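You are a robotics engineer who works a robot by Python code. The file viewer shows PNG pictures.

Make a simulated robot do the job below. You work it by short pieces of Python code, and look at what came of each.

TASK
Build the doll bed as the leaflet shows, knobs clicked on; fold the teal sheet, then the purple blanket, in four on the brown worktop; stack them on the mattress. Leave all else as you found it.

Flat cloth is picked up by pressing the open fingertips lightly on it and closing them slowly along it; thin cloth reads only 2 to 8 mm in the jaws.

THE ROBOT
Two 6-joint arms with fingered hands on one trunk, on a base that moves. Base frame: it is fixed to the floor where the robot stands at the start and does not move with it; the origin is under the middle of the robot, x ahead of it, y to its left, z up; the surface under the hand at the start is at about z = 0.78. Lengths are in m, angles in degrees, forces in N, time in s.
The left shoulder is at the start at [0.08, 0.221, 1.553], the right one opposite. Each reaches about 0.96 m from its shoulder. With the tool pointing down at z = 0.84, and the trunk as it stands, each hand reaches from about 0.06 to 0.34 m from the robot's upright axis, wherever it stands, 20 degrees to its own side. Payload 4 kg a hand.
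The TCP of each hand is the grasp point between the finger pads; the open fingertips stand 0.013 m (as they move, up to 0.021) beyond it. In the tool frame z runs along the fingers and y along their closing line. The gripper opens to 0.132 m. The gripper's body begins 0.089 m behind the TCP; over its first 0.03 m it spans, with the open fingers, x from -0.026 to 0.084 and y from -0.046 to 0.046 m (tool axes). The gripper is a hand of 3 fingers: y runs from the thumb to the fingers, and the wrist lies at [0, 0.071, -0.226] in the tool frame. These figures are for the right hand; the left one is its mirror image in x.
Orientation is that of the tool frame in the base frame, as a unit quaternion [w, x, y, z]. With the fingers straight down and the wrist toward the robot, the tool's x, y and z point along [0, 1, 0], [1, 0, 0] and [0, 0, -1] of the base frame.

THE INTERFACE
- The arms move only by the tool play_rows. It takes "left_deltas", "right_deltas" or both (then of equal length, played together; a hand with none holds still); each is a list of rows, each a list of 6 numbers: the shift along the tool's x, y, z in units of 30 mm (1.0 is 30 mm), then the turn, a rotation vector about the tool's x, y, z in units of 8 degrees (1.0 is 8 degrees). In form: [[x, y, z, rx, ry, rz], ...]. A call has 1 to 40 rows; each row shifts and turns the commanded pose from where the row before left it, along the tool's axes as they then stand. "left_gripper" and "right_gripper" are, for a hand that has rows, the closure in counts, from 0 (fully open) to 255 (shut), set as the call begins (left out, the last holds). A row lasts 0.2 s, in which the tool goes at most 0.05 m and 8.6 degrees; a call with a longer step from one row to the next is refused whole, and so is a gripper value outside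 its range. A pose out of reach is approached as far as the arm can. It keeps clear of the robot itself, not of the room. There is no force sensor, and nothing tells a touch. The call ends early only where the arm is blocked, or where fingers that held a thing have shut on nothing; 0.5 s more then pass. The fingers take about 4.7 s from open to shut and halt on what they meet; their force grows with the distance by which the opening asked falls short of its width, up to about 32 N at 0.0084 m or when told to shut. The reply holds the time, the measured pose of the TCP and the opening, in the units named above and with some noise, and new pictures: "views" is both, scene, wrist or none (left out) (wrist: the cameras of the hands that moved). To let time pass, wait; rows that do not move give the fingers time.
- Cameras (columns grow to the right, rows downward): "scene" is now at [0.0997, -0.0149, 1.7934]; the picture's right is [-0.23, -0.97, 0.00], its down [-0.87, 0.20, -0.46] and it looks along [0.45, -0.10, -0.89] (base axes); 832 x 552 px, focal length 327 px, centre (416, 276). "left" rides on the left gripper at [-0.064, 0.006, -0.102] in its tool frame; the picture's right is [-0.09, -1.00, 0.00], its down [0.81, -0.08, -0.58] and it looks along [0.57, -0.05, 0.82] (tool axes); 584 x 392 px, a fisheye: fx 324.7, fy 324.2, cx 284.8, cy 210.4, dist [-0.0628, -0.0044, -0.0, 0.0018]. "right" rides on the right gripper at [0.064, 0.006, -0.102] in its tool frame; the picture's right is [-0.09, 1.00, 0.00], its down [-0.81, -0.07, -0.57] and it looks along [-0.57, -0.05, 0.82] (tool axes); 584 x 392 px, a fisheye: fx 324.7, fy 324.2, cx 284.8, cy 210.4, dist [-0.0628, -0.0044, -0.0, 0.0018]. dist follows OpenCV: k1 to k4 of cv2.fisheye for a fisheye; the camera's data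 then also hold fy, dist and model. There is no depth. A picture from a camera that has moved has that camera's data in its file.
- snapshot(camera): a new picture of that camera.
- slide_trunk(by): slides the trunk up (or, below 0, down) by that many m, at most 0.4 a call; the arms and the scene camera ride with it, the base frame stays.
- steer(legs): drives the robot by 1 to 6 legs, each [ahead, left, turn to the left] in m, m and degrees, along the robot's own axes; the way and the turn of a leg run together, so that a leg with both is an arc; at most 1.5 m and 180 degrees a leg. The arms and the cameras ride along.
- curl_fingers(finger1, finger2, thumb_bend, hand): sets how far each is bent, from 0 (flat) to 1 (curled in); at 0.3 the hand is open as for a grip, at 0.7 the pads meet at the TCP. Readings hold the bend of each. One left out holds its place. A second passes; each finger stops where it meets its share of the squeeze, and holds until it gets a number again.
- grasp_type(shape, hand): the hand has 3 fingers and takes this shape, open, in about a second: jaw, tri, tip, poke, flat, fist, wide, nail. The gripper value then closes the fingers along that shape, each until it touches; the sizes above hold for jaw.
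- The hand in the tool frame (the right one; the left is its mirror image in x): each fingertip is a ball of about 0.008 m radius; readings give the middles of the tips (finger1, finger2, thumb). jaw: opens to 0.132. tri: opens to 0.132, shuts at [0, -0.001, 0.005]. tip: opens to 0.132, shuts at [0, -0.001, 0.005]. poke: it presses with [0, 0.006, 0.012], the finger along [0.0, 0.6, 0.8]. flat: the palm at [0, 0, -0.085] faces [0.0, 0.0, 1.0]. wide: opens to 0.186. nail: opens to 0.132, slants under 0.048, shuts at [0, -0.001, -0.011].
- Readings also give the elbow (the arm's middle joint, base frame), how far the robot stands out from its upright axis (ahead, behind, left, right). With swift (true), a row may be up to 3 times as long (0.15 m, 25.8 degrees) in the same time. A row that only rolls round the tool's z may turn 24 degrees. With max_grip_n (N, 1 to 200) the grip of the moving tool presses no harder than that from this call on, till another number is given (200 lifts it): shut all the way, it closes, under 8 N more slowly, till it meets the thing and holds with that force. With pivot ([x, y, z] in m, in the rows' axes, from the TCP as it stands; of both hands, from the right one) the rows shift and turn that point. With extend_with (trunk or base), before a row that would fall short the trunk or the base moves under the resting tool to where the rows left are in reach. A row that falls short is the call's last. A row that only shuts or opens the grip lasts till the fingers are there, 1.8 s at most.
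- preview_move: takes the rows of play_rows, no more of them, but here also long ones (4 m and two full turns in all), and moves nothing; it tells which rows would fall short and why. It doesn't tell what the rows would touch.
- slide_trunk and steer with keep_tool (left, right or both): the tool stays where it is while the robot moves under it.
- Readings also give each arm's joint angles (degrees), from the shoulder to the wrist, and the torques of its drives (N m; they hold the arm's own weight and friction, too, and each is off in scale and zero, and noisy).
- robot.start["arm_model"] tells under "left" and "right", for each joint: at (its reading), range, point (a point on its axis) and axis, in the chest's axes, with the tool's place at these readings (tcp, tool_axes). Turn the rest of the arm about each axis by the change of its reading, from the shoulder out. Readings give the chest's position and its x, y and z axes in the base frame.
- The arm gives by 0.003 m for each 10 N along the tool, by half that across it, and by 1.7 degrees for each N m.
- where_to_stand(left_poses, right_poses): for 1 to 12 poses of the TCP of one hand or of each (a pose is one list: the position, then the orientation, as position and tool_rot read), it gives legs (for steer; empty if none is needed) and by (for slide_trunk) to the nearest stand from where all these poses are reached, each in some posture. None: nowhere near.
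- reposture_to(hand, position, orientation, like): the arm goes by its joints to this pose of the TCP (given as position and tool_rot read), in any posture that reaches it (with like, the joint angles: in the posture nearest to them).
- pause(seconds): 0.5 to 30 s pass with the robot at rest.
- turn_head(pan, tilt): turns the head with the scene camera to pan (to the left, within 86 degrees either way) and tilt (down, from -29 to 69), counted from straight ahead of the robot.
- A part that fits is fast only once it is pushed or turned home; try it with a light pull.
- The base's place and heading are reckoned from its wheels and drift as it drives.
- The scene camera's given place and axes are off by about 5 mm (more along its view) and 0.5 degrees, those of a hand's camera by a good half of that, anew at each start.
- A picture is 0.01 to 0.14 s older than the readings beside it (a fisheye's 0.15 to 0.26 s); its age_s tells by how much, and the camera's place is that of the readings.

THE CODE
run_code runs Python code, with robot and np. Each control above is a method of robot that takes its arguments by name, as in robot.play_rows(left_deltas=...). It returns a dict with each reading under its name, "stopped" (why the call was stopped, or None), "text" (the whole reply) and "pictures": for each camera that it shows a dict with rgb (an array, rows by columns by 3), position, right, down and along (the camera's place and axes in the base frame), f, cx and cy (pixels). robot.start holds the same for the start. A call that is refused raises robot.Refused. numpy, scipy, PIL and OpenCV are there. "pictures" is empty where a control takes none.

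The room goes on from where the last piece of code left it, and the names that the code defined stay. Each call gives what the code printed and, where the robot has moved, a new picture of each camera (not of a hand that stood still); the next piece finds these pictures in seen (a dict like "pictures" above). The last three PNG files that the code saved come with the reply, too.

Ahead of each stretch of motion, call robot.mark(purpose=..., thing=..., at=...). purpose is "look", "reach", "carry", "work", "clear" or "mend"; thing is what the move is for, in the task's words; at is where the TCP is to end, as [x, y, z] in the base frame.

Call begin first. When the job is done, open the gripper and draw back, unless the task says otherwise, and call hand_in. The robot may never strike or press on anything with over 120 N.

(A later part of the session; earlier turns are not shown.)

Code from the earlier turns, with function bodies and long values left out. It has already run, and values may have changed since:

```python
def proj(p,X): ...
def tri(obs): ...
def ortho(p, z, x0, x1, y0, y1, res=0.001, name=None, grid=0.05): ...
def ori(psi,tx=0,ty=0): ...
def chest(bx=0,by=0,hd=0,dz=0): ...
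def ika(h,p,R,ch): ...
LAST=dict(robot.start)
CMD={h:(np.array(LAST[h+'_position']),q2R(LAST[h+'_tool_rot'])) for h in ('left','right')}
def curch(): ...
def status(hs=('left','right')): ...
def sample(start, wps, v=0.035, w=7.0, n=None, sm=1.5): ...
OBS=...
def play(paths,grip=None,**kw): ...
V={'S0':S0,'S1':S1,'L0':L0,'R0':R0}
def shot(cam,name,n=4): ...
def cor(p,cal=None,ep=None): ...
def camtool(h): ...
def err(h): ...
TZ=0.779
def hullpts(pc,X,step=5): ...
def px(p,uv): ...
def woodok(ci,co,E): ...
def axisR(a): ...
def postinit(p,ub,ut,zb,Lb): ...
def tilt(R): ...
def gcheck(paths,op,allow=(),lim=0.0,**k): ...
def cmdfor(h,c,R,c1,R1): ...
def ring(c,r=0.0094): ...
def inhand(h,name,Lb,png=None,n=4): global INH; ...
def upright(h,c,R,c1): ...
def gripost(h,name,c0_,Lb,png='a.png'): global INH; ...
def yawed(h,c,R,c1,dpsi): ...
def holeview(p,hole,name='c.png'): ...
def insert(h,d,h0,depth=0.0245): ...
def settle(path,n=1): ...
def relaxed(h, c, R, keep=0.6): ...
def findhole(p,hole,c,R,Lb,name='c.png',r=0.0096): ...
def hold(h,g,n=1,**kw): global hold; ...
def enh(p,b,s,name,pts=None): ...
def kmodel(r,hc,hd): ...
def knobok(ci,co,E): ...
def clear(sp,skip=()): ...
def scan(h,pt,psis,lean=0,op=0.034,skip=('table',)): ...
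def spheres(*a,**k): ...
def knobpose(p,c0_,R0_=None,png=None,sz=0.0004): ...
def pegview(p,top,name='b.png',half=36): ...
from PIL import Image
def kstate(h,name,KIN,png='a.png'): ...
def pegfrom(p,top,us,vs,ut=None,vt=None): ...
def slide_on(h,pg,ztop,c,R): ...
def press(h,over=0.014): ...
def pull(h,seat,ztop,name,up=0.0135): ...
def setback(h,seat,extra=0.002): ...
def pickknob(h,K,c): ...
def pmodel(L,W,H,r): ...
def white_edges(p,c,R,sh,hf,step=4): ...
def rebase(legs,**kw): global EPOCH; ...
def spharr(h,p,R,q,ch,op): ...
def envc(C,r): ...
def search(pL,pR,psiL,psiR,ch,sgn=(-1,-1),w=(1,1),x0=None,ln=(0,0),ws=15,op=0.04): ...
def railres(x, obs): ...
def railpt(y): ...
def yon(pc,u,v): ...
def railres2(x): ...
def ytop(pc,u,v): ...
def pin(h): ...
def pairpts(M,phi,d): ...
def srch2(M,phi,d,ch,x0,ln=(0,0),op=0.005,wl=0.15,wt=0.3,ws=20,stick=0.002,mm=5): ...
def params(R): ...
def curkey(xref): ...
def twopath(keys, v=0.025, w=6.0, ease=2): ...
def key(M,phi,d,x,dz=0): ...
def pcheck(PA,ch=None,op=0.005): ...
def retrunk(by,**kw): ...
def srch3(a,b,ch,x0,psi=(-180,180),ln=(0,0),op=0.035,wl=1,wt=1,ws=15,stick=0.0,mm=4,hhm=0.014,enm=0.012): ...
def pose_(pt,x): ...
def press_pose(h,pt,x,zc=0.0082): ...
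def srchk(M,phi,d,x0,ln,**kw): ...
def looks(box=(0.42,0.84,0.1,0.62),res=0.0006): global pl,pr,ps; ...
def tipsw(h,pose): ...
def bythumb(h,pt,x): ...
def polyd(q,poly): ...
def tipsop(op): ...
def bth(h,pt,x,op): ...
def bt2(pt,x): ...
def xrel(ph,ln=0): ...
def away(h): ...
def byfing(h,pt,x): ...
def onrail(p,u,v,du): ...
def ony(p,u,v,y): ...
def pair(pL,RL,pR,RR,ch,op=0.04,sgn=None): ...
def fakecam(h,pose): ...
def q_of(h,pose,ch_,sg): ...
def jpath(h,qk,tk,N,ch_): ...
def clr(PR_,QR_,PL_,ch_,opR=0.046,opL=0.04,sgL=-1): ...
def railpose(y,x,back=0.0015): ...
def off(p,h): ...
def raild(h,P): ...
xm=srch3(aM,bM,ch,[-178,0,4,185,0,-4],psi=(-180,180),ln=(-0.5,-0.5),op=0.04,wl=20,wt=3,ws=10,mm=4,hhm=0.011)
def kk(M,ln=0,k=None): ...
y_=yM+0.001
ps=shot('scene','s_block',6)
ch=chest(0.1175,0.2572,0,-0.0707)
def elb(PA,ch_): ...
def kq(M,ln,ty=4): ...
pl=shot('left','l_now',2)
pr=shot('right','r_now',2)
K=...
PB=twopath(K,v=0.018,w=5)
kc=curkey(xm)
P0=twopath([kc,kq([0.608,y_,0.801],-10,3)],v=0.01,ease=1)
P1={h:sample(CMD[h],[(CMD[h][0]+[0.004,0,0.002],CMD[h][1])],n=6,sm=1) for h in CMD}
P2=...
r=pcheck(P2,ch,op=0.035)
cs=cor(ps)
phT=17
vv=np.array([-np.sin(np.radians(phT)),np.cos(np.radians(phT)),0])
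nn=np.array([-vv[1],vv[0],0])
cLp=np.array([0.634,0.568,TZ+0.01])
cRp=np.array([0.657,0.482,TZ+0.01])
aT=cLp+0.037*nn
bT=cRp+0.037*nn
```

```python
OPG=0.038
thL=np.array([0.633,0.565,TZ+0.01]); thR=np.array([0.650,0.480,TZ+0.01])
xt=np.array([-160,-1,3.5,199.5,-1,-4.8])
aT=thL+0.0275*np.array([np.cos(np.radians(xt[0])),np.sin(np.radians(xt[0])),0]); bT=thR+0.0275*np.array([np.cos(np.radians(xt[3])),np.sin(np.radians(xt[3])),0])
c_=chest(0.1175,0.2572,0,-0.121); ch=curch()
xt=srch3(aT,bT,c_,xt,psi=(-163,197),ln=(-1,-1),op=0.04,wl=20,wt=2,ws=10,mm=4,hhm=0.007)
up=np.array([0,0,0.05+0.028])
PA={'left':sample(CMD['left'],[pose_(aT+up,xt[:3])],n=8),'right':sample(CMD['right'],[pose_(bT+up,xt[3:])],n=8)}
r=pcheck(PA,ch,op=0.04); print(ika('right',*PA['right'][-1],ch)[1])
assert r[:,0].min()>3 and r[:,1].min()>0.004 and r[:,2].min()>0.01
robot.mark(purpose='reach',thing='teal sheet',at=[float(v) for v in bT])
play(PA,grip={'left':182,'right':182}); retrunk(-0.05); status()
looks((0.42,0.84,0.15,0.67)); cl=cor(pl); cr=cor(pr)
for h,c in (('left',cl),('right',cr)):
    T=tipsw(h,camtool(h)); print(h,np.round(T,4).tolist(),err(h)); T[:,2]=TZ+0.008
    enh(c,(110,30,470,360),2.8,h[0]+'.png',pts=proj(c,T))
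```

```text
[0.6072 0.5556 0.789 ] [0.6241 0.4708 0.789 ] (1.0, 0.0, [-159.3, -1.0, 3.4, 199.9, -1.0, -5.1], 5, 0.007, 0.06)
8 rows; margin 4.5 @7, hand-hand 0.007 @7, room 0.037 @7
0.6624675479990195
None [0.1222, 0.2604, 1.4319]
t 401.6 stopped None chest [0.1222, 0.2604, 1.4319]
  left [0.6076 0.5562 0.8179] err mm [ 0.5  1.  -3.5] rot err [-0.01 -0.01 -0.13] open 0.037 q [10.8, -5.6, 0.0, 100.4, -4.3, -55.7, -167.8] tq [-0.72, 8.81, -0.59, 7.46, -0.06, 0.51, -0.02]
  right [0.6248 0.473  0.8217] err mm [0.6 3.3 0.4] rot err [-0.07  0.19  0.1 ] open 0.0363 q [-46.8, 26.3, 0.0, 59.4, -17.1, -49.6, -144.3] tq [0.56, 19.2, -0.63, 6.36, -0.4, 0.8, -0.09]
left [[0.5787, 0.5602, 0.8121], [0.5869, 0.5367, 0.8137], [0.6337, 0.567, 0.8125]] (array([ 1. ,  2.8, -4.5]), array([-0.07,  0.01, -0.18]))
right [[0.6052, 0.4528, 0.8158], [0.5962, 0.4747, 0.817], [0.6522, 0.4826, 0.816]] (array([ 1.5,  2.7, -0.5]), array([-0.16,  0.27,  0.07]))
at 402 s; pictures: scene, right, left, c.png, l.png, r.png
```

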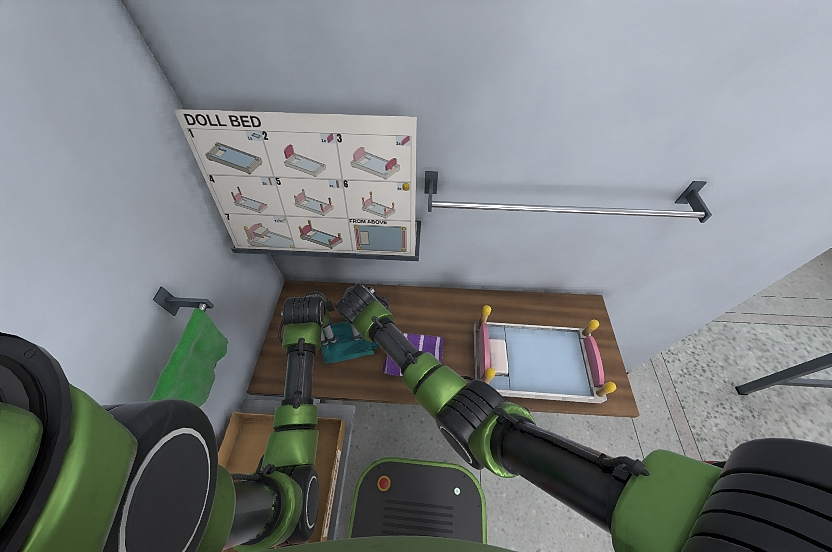

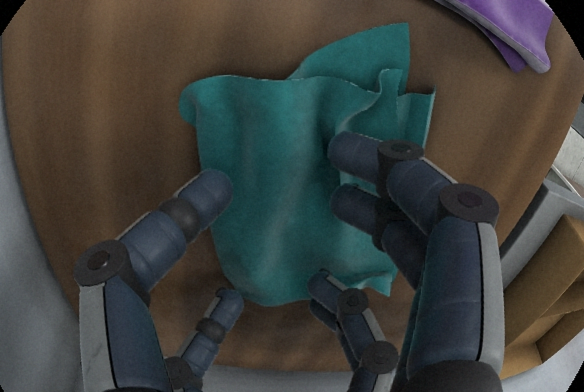

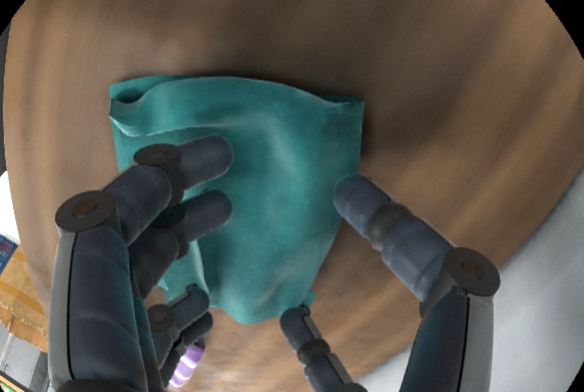

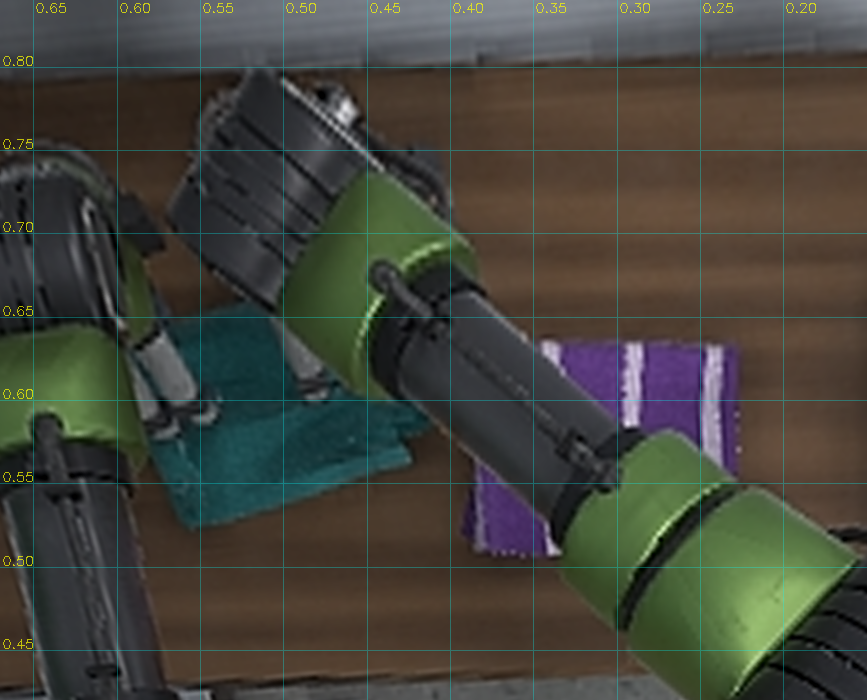

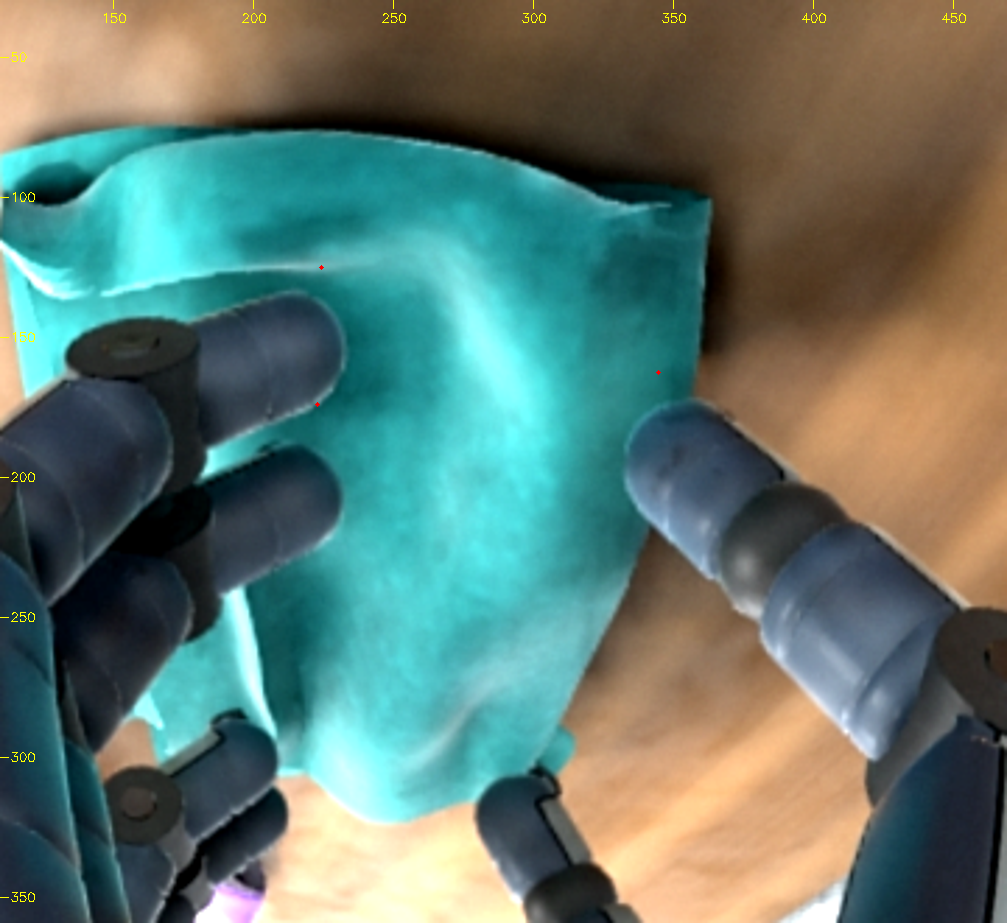

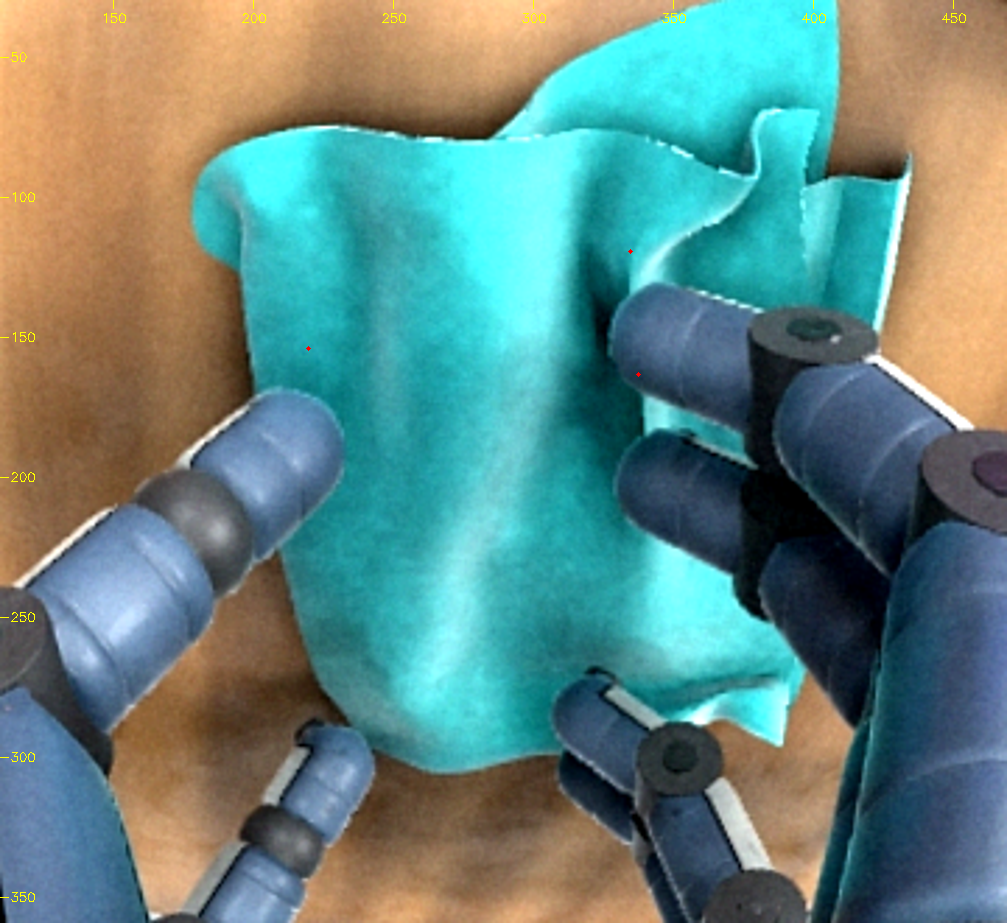

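```python
robot.mark(purpose='carry',thing='teal sheet',at=[0.60,-0.09,0.83])
PP={}
for h,sh in (('left',[0,0,0]),('right',0.002*away('right'))):
    T=tipsw(h,camtool(h))[:,2]-TZ; dz=0.0088-(T[2]+T[:2].mean())/2
    PP[h]=(CMD[h][0]+sh+np.array([0,0,dz]),CMD[h][1])
E0={h:err(h)[0] for h in CMD}
play({h:settle(sample(CMD[h],[PP[h]],n=4)) for h in PP})
for h in PP: print(h,err(h)[0]-E0[h],np.round((tipsw(h,camtool(h))-[0,0,TZ])*1000,1).tolist())
hold(['left','right'],255,9,max_grip_n=8)
for h in PP: print(h,err(h)[0]-E0[h],LAST[h+'_opening'],np.round((tipsw(h,camtool(h))-[0,0,TZ])*1000,1).tolist())
play({h:settle(sample(CMD[h],[(CMD[h][0]+[0,0,0.04],CMD[h][1])],n=5)) for h in PP})
status(); looks((0.42,0.84,0.15,0.67))
```

```text
left [0.4 0.2 2.8] [[579.1, 560.4, 11.0], [587.4, 536.9, 12.5], [634.1, 567.2, 11.4]]
right [0.4 1.  3.2] [[605.3, 453.7, 11.3], [598.4, 476.4, 12.8], [653.4, 482.9, 12.6]]
left [1.4 0.1 3.4] 0.0006 [[597.9, 566.4, 10.7], [610.2, 545.4, 10.8], [620.9, 562.2, 12.2]]
right [1.1 1.7 3.7] 0.0017 [[625.0, 461.7, 10.8], [619.5, 484.4, 12.0], [640.6, 479.1, 12.8]]
t 408.6 stopped None chest [0.1223, 0.2605, 1.432]
  left [0.6075 0.5568 0.8323] err mm [ 0.4  1.6 -4.2] rot err [-0.01 -0.01 -0.23] open 0.0002 q [10.9, -5.6, 0.0, 102.8, -4.1, -58.1, -168.2] tq [0.39, 8.96, 0.09, 6.87, -0.16, 0.3, -0.09]
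  right [0.6265 0.474  0.833 ] err mm [0.4 3.6 0.1] rot err [-0.07  0.19  0.1 ] open 0.0008 q [-46.8, 26.2, 0.0, 61.4, -16.6, -51.4, -145.1] tq [0.91, 18.09, -0.99, 6.09, -0.22, 0.48, -0.23]
at 409 s; pictures: scene, right, left, b.png, c.png
```

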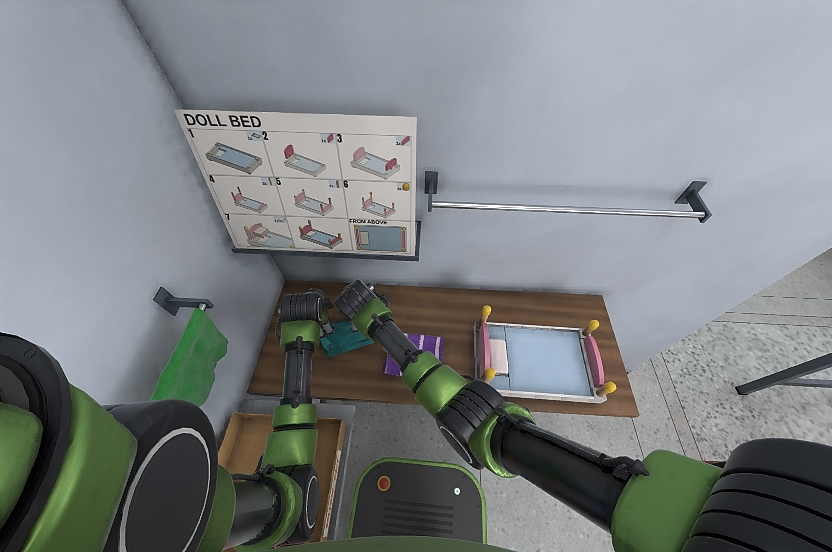

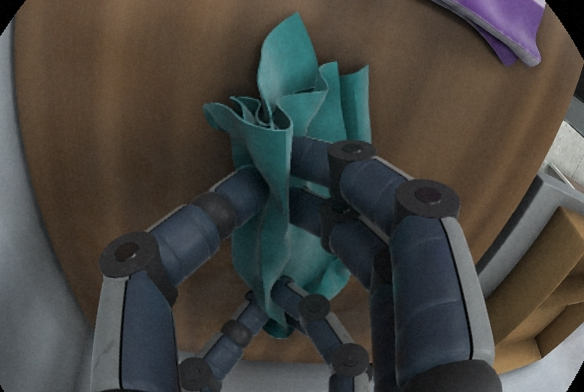

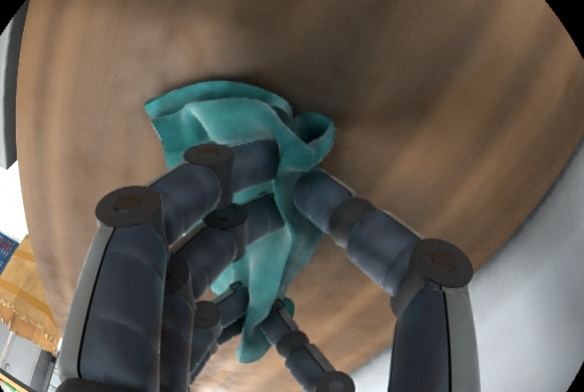

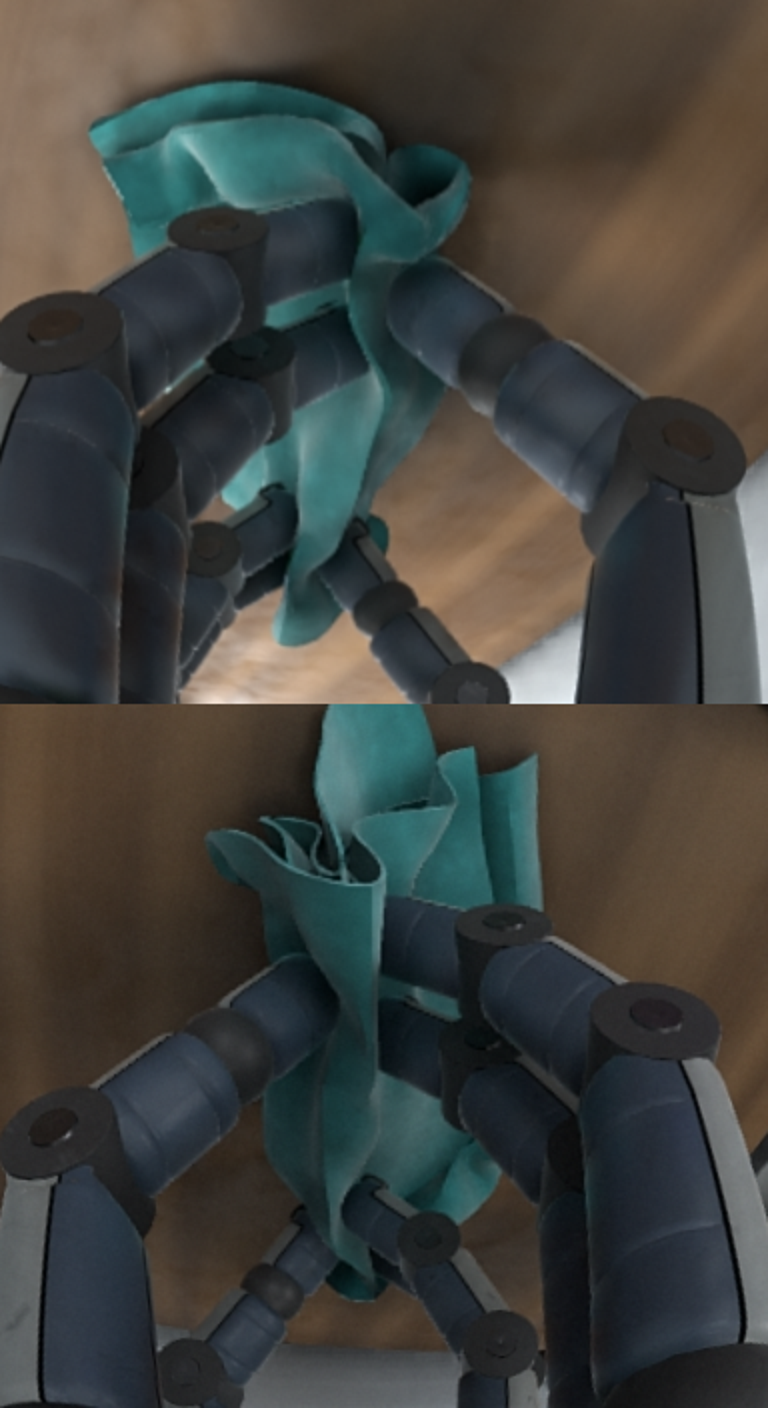

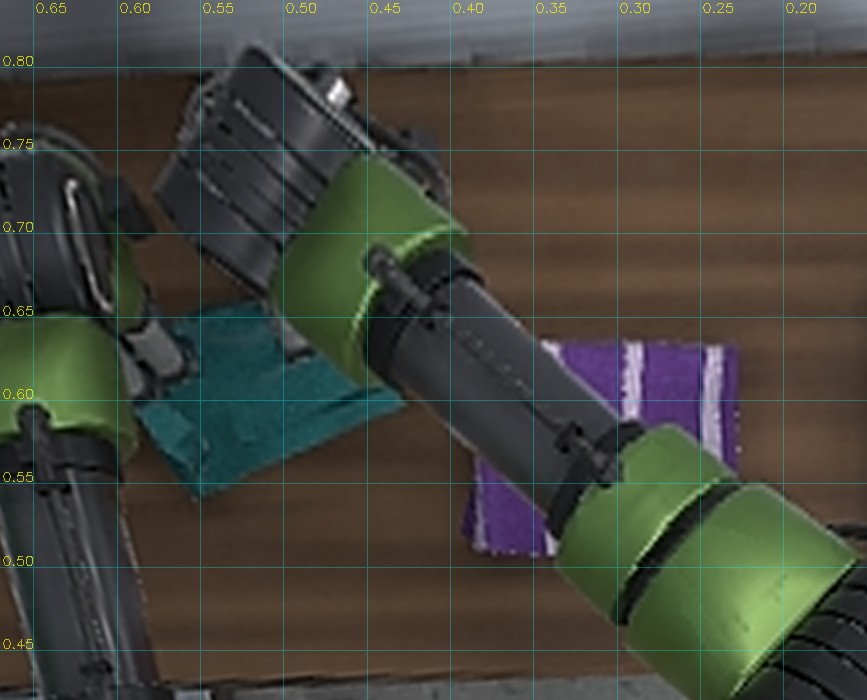

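```python
ch=curch(); kT=curkey(xt); print(np.round(kT,3))
def kt(M,dphi=0,ln=0,k=None,dty=0):
    k=(kT if k is None else k).copy(); k[:3]=M; k[3]+=dphi; k[6]+=dphi; k[9]+=dphi; k[7]+=ln; k[10]+=ln; k[8]+=dty; k[11]-=dty; return k
K=[kT,kt(kT[:3]+[-0.003,-0.002,0.055]),kt([0.59,0.43,0.945],-5,0),kt([0.57,0.31,0.985],-12,-3),kt([0.565,0.235,0.992],-16,-5)]
PA=twopath(K,v=0.026,w=5); r=pcheck(PA,ch); print(np.round(r.T,3))
cB=chest(0.1175,0.2572-0.26,0,-0.121)
KB=[kt([0.565,-0.025,0.992],-16,-5),kt([0.515,-0.027,0.93],-16,-18),kt([0.505,-0.027,0.892],-16,-22),kt([0.53,-0.027,0.872],-16,-18),kt([0.565,-0.027,0.846],-16,-9),kt([0.59,-0.027,0.830],-16,0)]
PB=twopath(KB,v=0.016,w=5); r2=pcheck(PB,cB); print(np.round(r2.T,3))
```

```text
[   0.617    0.513    0.831   12.585    0.086    0.004 -159.343   -1.024    3.348  199.833   -0.967   -5.056]
17 rows; margin 3.9 @2, hand-hand 0.007 @3, room 0.022 @5
[[ 4.321  4.112  3.935  4.17   5.29   7.008  8.943 10.687 12.346 13.967 15.544 16.331 15.048 13.607 11.976 10.786 10.161]
 [ 0.007  0.007  0.007  0.007  0.007  0.007  0.007  0.007  0.007  0.007  0.007  0.007  0.007  0.007  0.007  0.007  0.007]
 [ 0.052  0.042  0.033  0.032  0.023  0.022  0.027  0.034  0.04   0.045  0.051  0.056  0.058  0.058  0.059  0.06   0.06 ]]
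17 rows; margin 10.4 @0, hand-hand 0.007 @16, room 0.031 @16
[[10.427 10.712 11.122 11.497 11.822 12.086 12.289 12.437 12.515 12.231 11.808 11.636 11.637 11.833 12.345 12.959 13.363]
 [ 0.007  0.007  0.008  0.008  0.008  0.008  0.008  0.008  0.008  0.008  0.008  0.008  0.008  0.007  0.007  0.007  0.007]
 [ 0.11   0.104  0.095  0.088  0.084  0.078  0.071  0.067  0.056  0.053  0.056  0.057  0.05   0.043  0.037  0.033  0.031]]
at 409 s; pictures: none, as the robot has not moved
```

```python
play(PA)
assert not LAST['stopped']
rebase([[0,-0.26,0]]); status()
ps=shot('scene','s_bed'); pl=shot('left','l_bed'); pr=shot('right','r_bed')
Image.fromarray(np.vstack([pl['rgb'],pr['rgb']])).resize((876,1176),Image.BICUBIC).save('b.png')
ortho(cor(ps),0.815,0.42,0.74,-0.24,0.20,res=0.0005,name='c.png',grid=0.02)
```

```text
None [0.1196, 0.0018, 0.1] [0.1226, -0.0072, 1.432]
t 414.7 stopped None chest [0.1226, -0.0072, 1.432]
  left [0.57   0.0189 0.9945] err mm [ 1.6 -0.4 -3. ] rot err [ 0.05 -0.11  0.3 ] open 0.0002 q [-30.5, 4.8, 0.0, 120.2, -16.8, -94.4, -149.0] tq [0.67, 10.45, -0.01, 6.03, -0.37, 0.35, -0.13]
  right [ 0.5654 -0.0665  0.995 ] err mm [1.5 1.5 0.9] rot err [-0.21 -0.11  0.25] open 0.0008 q [-23.1, 1.2, 0.0, 124.5, -7.1, -92.1, -161.0] tq [-0.08, 10.65, -0.77, 5.32, -0.3, 0.37, -0.07]
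at 415 s; pictures: scene, right, left, b.png, c.png
```

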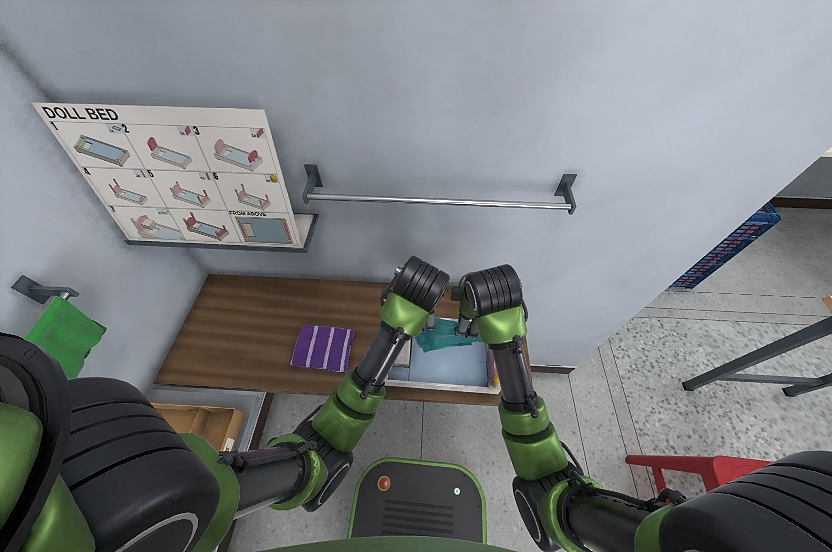

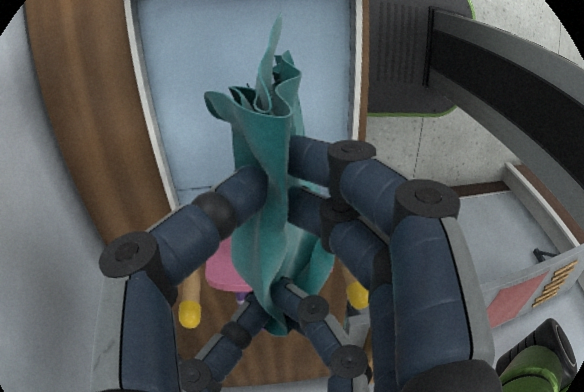

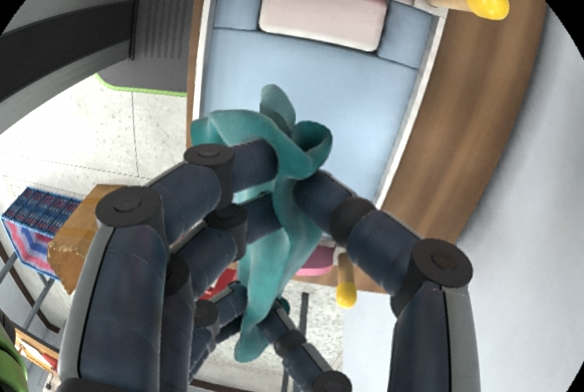

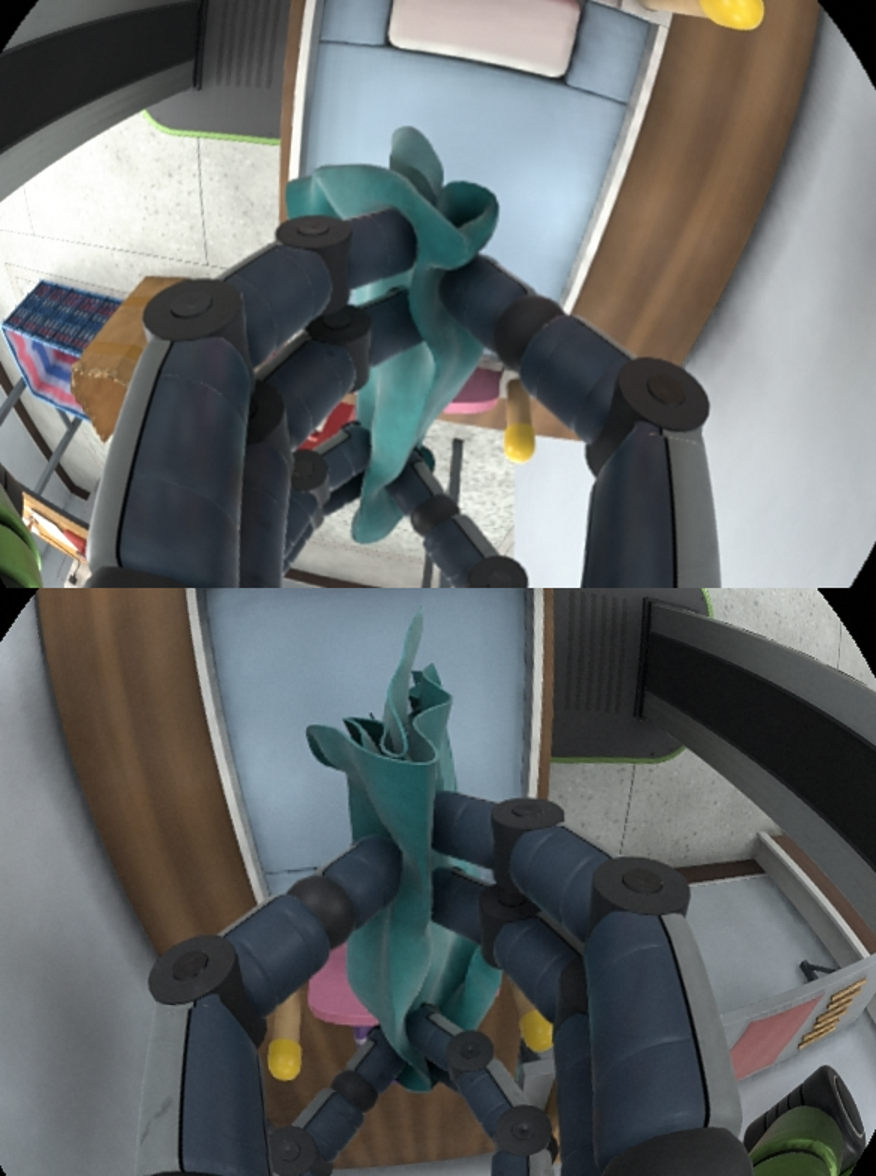

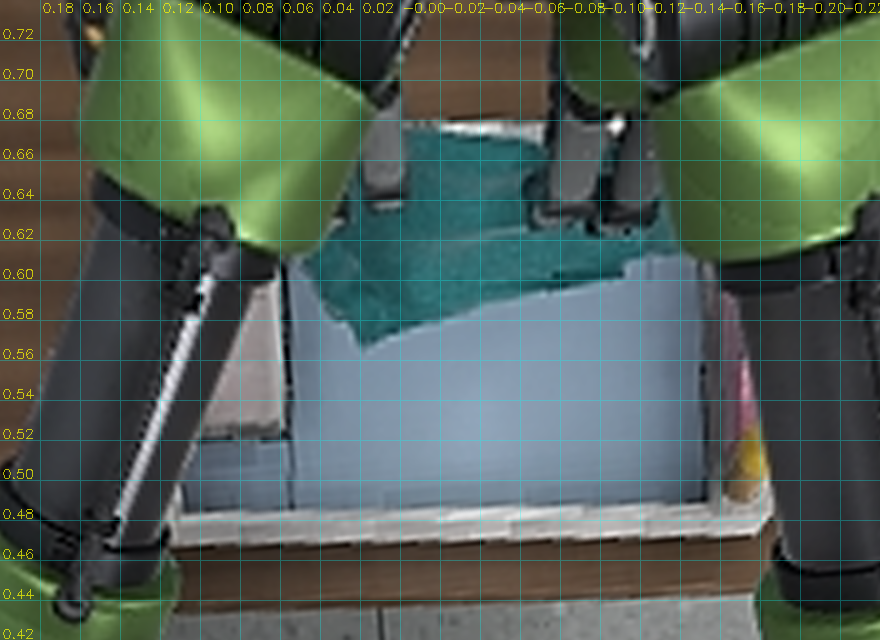

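```python
ch=chest(0.1153,0.0003,0,-0.121); print(ch[0]); print([ (h,err(h)[0],camtool(h)[0]) for h in CMD])
kc=curkey(KB[0][6:]); print(np.round(kc,3))
yb=-0.027
def kb(M,ln): return kt(M,-16,ln)
K=[kc,kb([0.495,yb,0.955],-14),kb([0.452,yb,0.905],-22),kb([0.450,yb,0.870],-24),kb([0.485,yb,0.860],-22),kb([0.53,yb,0.856],-16),kb([0.568,yb,0.843],-7),kb([0.59,yb,0.834],0)]
PB=twopath(K,v=0.018,w=5); r=pcheck(PB,ch); print(np.round(r[:,2],3))
assert r[:,0].min()>3 and r[:,1].min()>0.005 and r[:,2].min()>0.01
play({h:settle(PB[h]) for h in PB}); status()
def looksb():
    global ps,pl,pr,cs,cl,cr
    ps=shot('scene','s_now'); pl=shot('left','l_now'); pr=shot('right','r_now'); cs,cl,cr=cor(ps),cor(pl),cor(pr)
    Image.fromarray(np.vstack([pl['rgb'][:,40:540],pr['rgb'][:,40:540]])).resize((900,1411),Image.BICUBIC).save('b.png')
    ortho(cs,0.82,0.44,0.72,-0.22,0.16,res=0.00045,name='c.png',grid=0.02)
looksb()
for h in CMD: print(h,err(h)[0],np.round(tipsw(h,camtool(h)),4).tolist())
```

```text
[0.1196 0.0023 1.4321]
[('left', array([ 2.1,  2.5, -4. ]), array([0.5704, 0.0218, 0.9934])), ('right', array([2.3, 2.2, 0. ]), array([ 0.5662, -0.0659,  0.9941]))]
[   0.566   -0.024    0.992   -2.956    0.087    0.003 -175.191   -6.014    3.271  183.627   -6.094   -5.453]
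21 rows; margin 10.2 @0, hand-hand 0.007 @20, room 0.018 @11
[0.11  0.103 0.095 0.088 0.084 0.081 0.081 0.076 0.061 0.044 0.026 0.018 0.019 0.026 0.035 0.045 0.048 0.043 0.039 0.036 0.034]
t 420.3 stopped None chest [0.1222, -0.0008, 1.432]
  left [0.5942 0.0184 0.8368] err mm [ 1.6  2.1 -3. ] rot err [-0.02  0.09  0.02] open 0.0 q [-31.0, -0.4, 0.0, 97.9, -21.5, -64.4, -139.6] tq [0.31, 10.33, 0.61, 7.29, -0.36, 0.29, -0.17]
  right [ 0.5892 -0.0666  0.8373] err mm [1.7 3.8 1.1] rot err [-0.15 -0.02  0.43] open 0.0004 q [-21.9, -5.4, 0.0, 103.1, -8.8, -59.2, -158.5] tq [0.75, 7.53, -0.89, 6.36, -0.2, 0.58, -0.15]
left [ 2.1  3.8 -4.1] [[0.5858, 0.0314, 0.83], [0.592, 0.0078, 0.83], [0.6068, 0.021, 0.8314]]
right [2.5 3.3 0.2] [[0.583, -0.0789, 0.8301], [0.5829, -0.0544, 0.83], [0.602, -0.0657, 0.8318]]
at 420 s; pictures: scene, right, left, b.png, c.png
```

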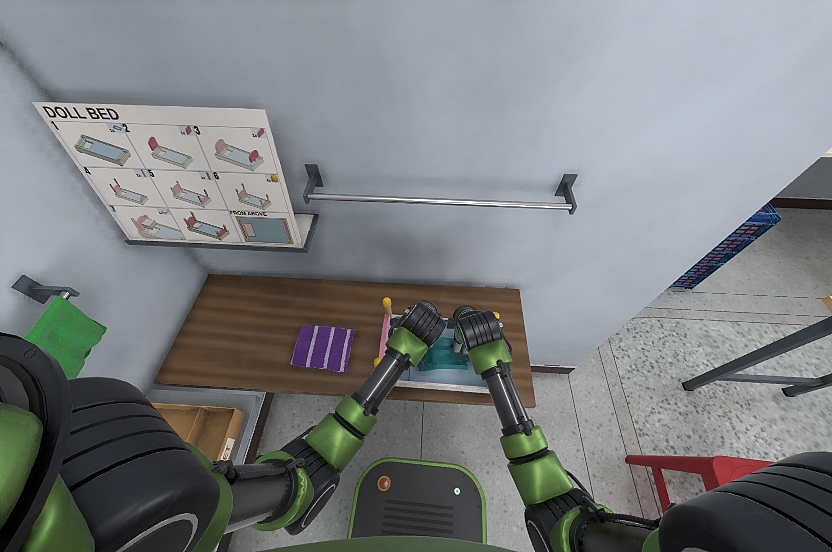

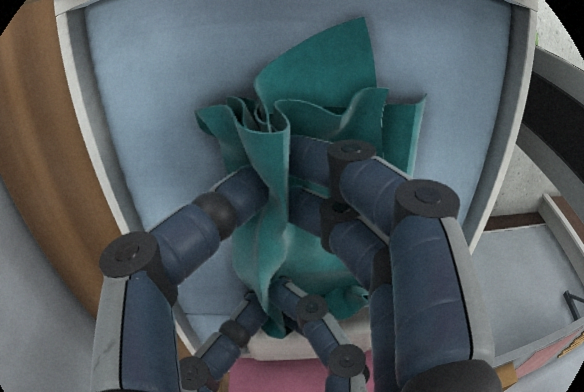

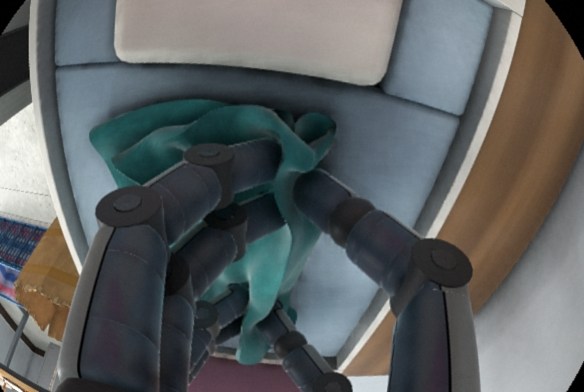

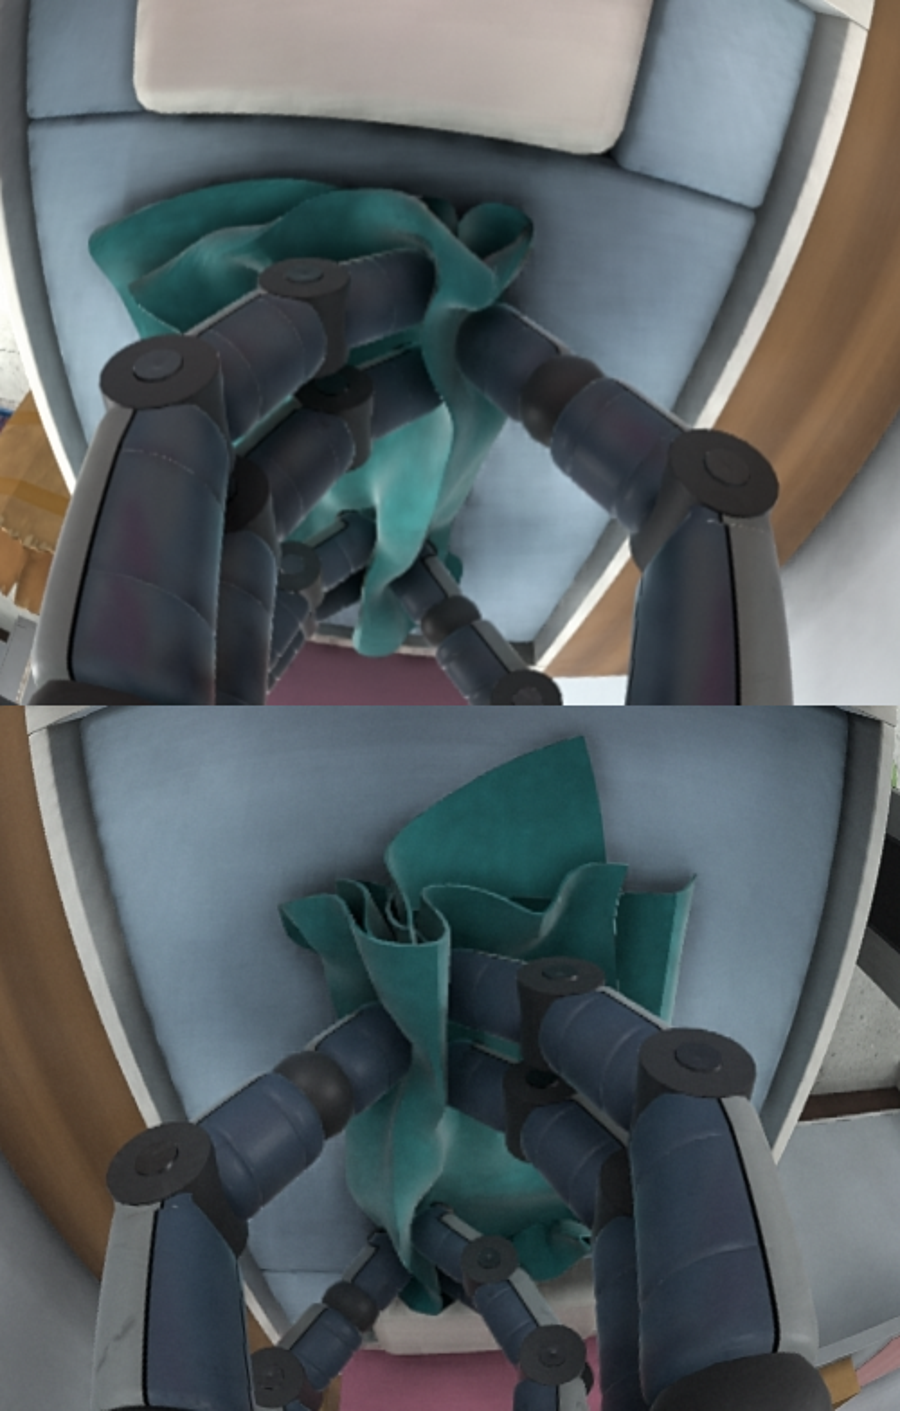

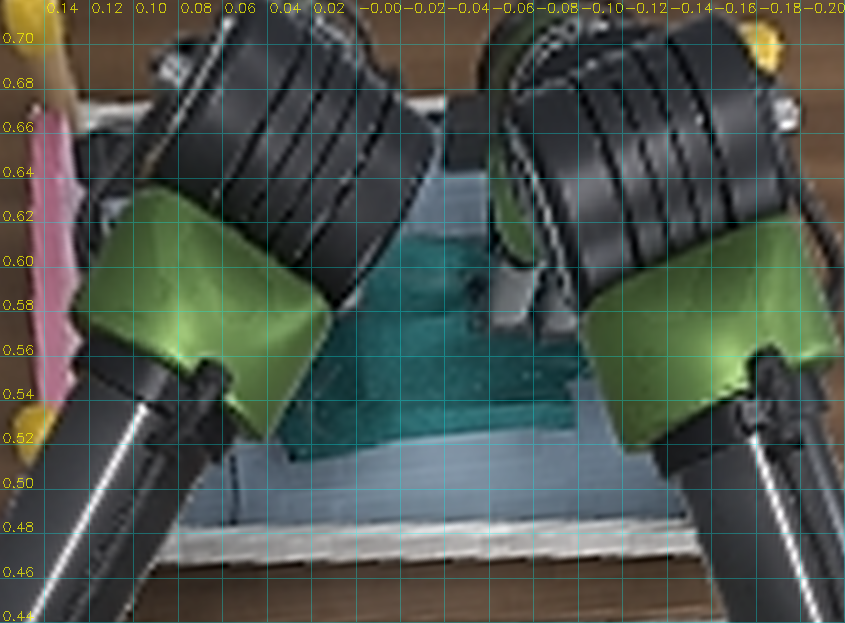

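```python
print(tri([(cl,458,116),(cor(V['l_bed']),626/1.5,103/1.5)]),tri([(cl,56,66),(cor(V['l_bed']),322/1.5,41/1.5)]))
E0={h:err(h)[0] for h in CMD}
PP={}
for h in CMD:
    T=tipsw(h,camtool(h))[:,2]; PP[h]=(CMD[h][0]+[0.001,-0.004,0.8262-T.mean()],CMD[h][1])
play({h:settle(sample(CMD[h],[PP[h]],n=2)) for h in PP})
for h in PP: print(h,err(h)[0]-E0[h],LAST[h+'_opening'],np.round(tipsw(h,camtool(h))[:,2],4))
```

```text
(array([0.666 , 0.0577, 0.8071]), [array([-1.7,  2.1]), array([ 0.8, -1. ])]) (array([0.4846, 0.0553, 0.8138]), [array([0.6, 4.3]), array([-0.1, -2.3])])
left [ 0.7 -0.8  0.6] 0.0 [0.8264 0.8264 0.8278]
right [0.4 0.  0.7] 0.0004 [0.8264 0.8263 0.8281]
at 421 s; pictures: scene, right, left
```

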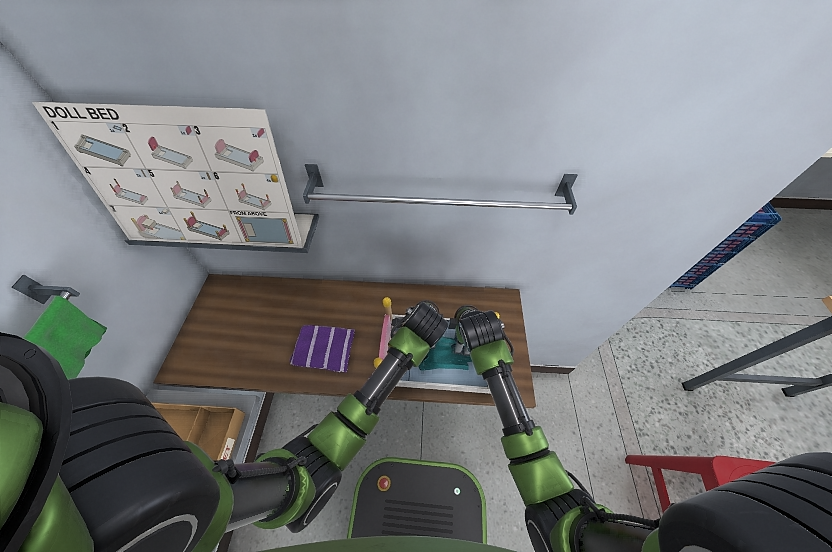

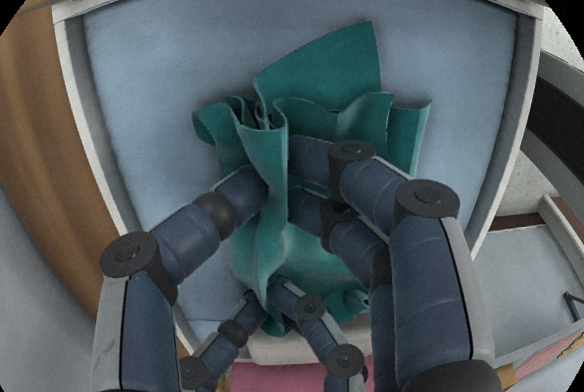

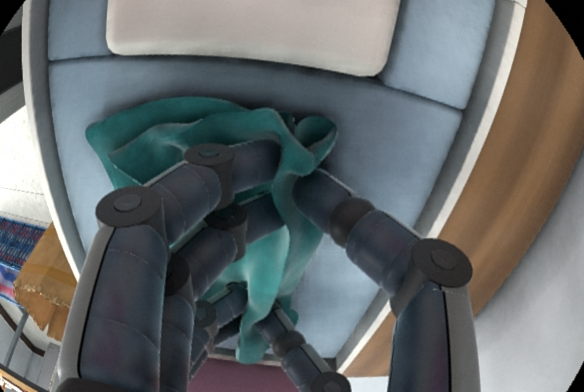

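```python
play({h:[(CMD[h][0]+[0,0,-0.0013],CMD[h][1])] for h in CMD})
for h in PP: print(h,err(h)[0]-E0[h],LAST[h+'_opening'],np.round(tipsw(h,camtool(h))[:,2],4))
P={h:sample(CMD[h],[(CMD[h][0]+0.014*away(h),CMD[h][1])],n=9,sm=1) for h in CMD}
r=pcheck(P,ch,op=0.05); assert r[:,0].min()>3 and r[:,1].min()>0.005 and r[:,2].min()>0.01
play({h:settle(P[h]) for h in P},grip={'left':162,'right':162})
for h in PP: print(h,err(h)[0]-E0[h],LAST[h+'_opening'],np.round(tipsw(h,camtool(h)),4).tolist())
looksb()
```

```text
left [ 0.6 -1.1  1. ] 0.0 [0.8255 0.8255 0.8269]
right [ 0.  -0.1  1.2] 0.0004 [0.8256 0.8254 0.8273]
9 rows; margin 11.2 @8, hand-hand 0.007 @0, room 0.031 @8
left [ 0.2 -0.1  0.1] 0.0483 [[0.5772, 0.026, 0.8248], [0.5789, 0.0022, 0.8252], [0.6432, 0.0194, 0.8255]]
right [-0.6 -0.8  0.3] 0.0483 [[0.5733, -0.0848, 0.8255], [0.5711, -0.0611, 0.8276], [0.6373, -0.068, 0.8263]]
at 425 s; pictures: scene, right, left, b.png, c.png
```

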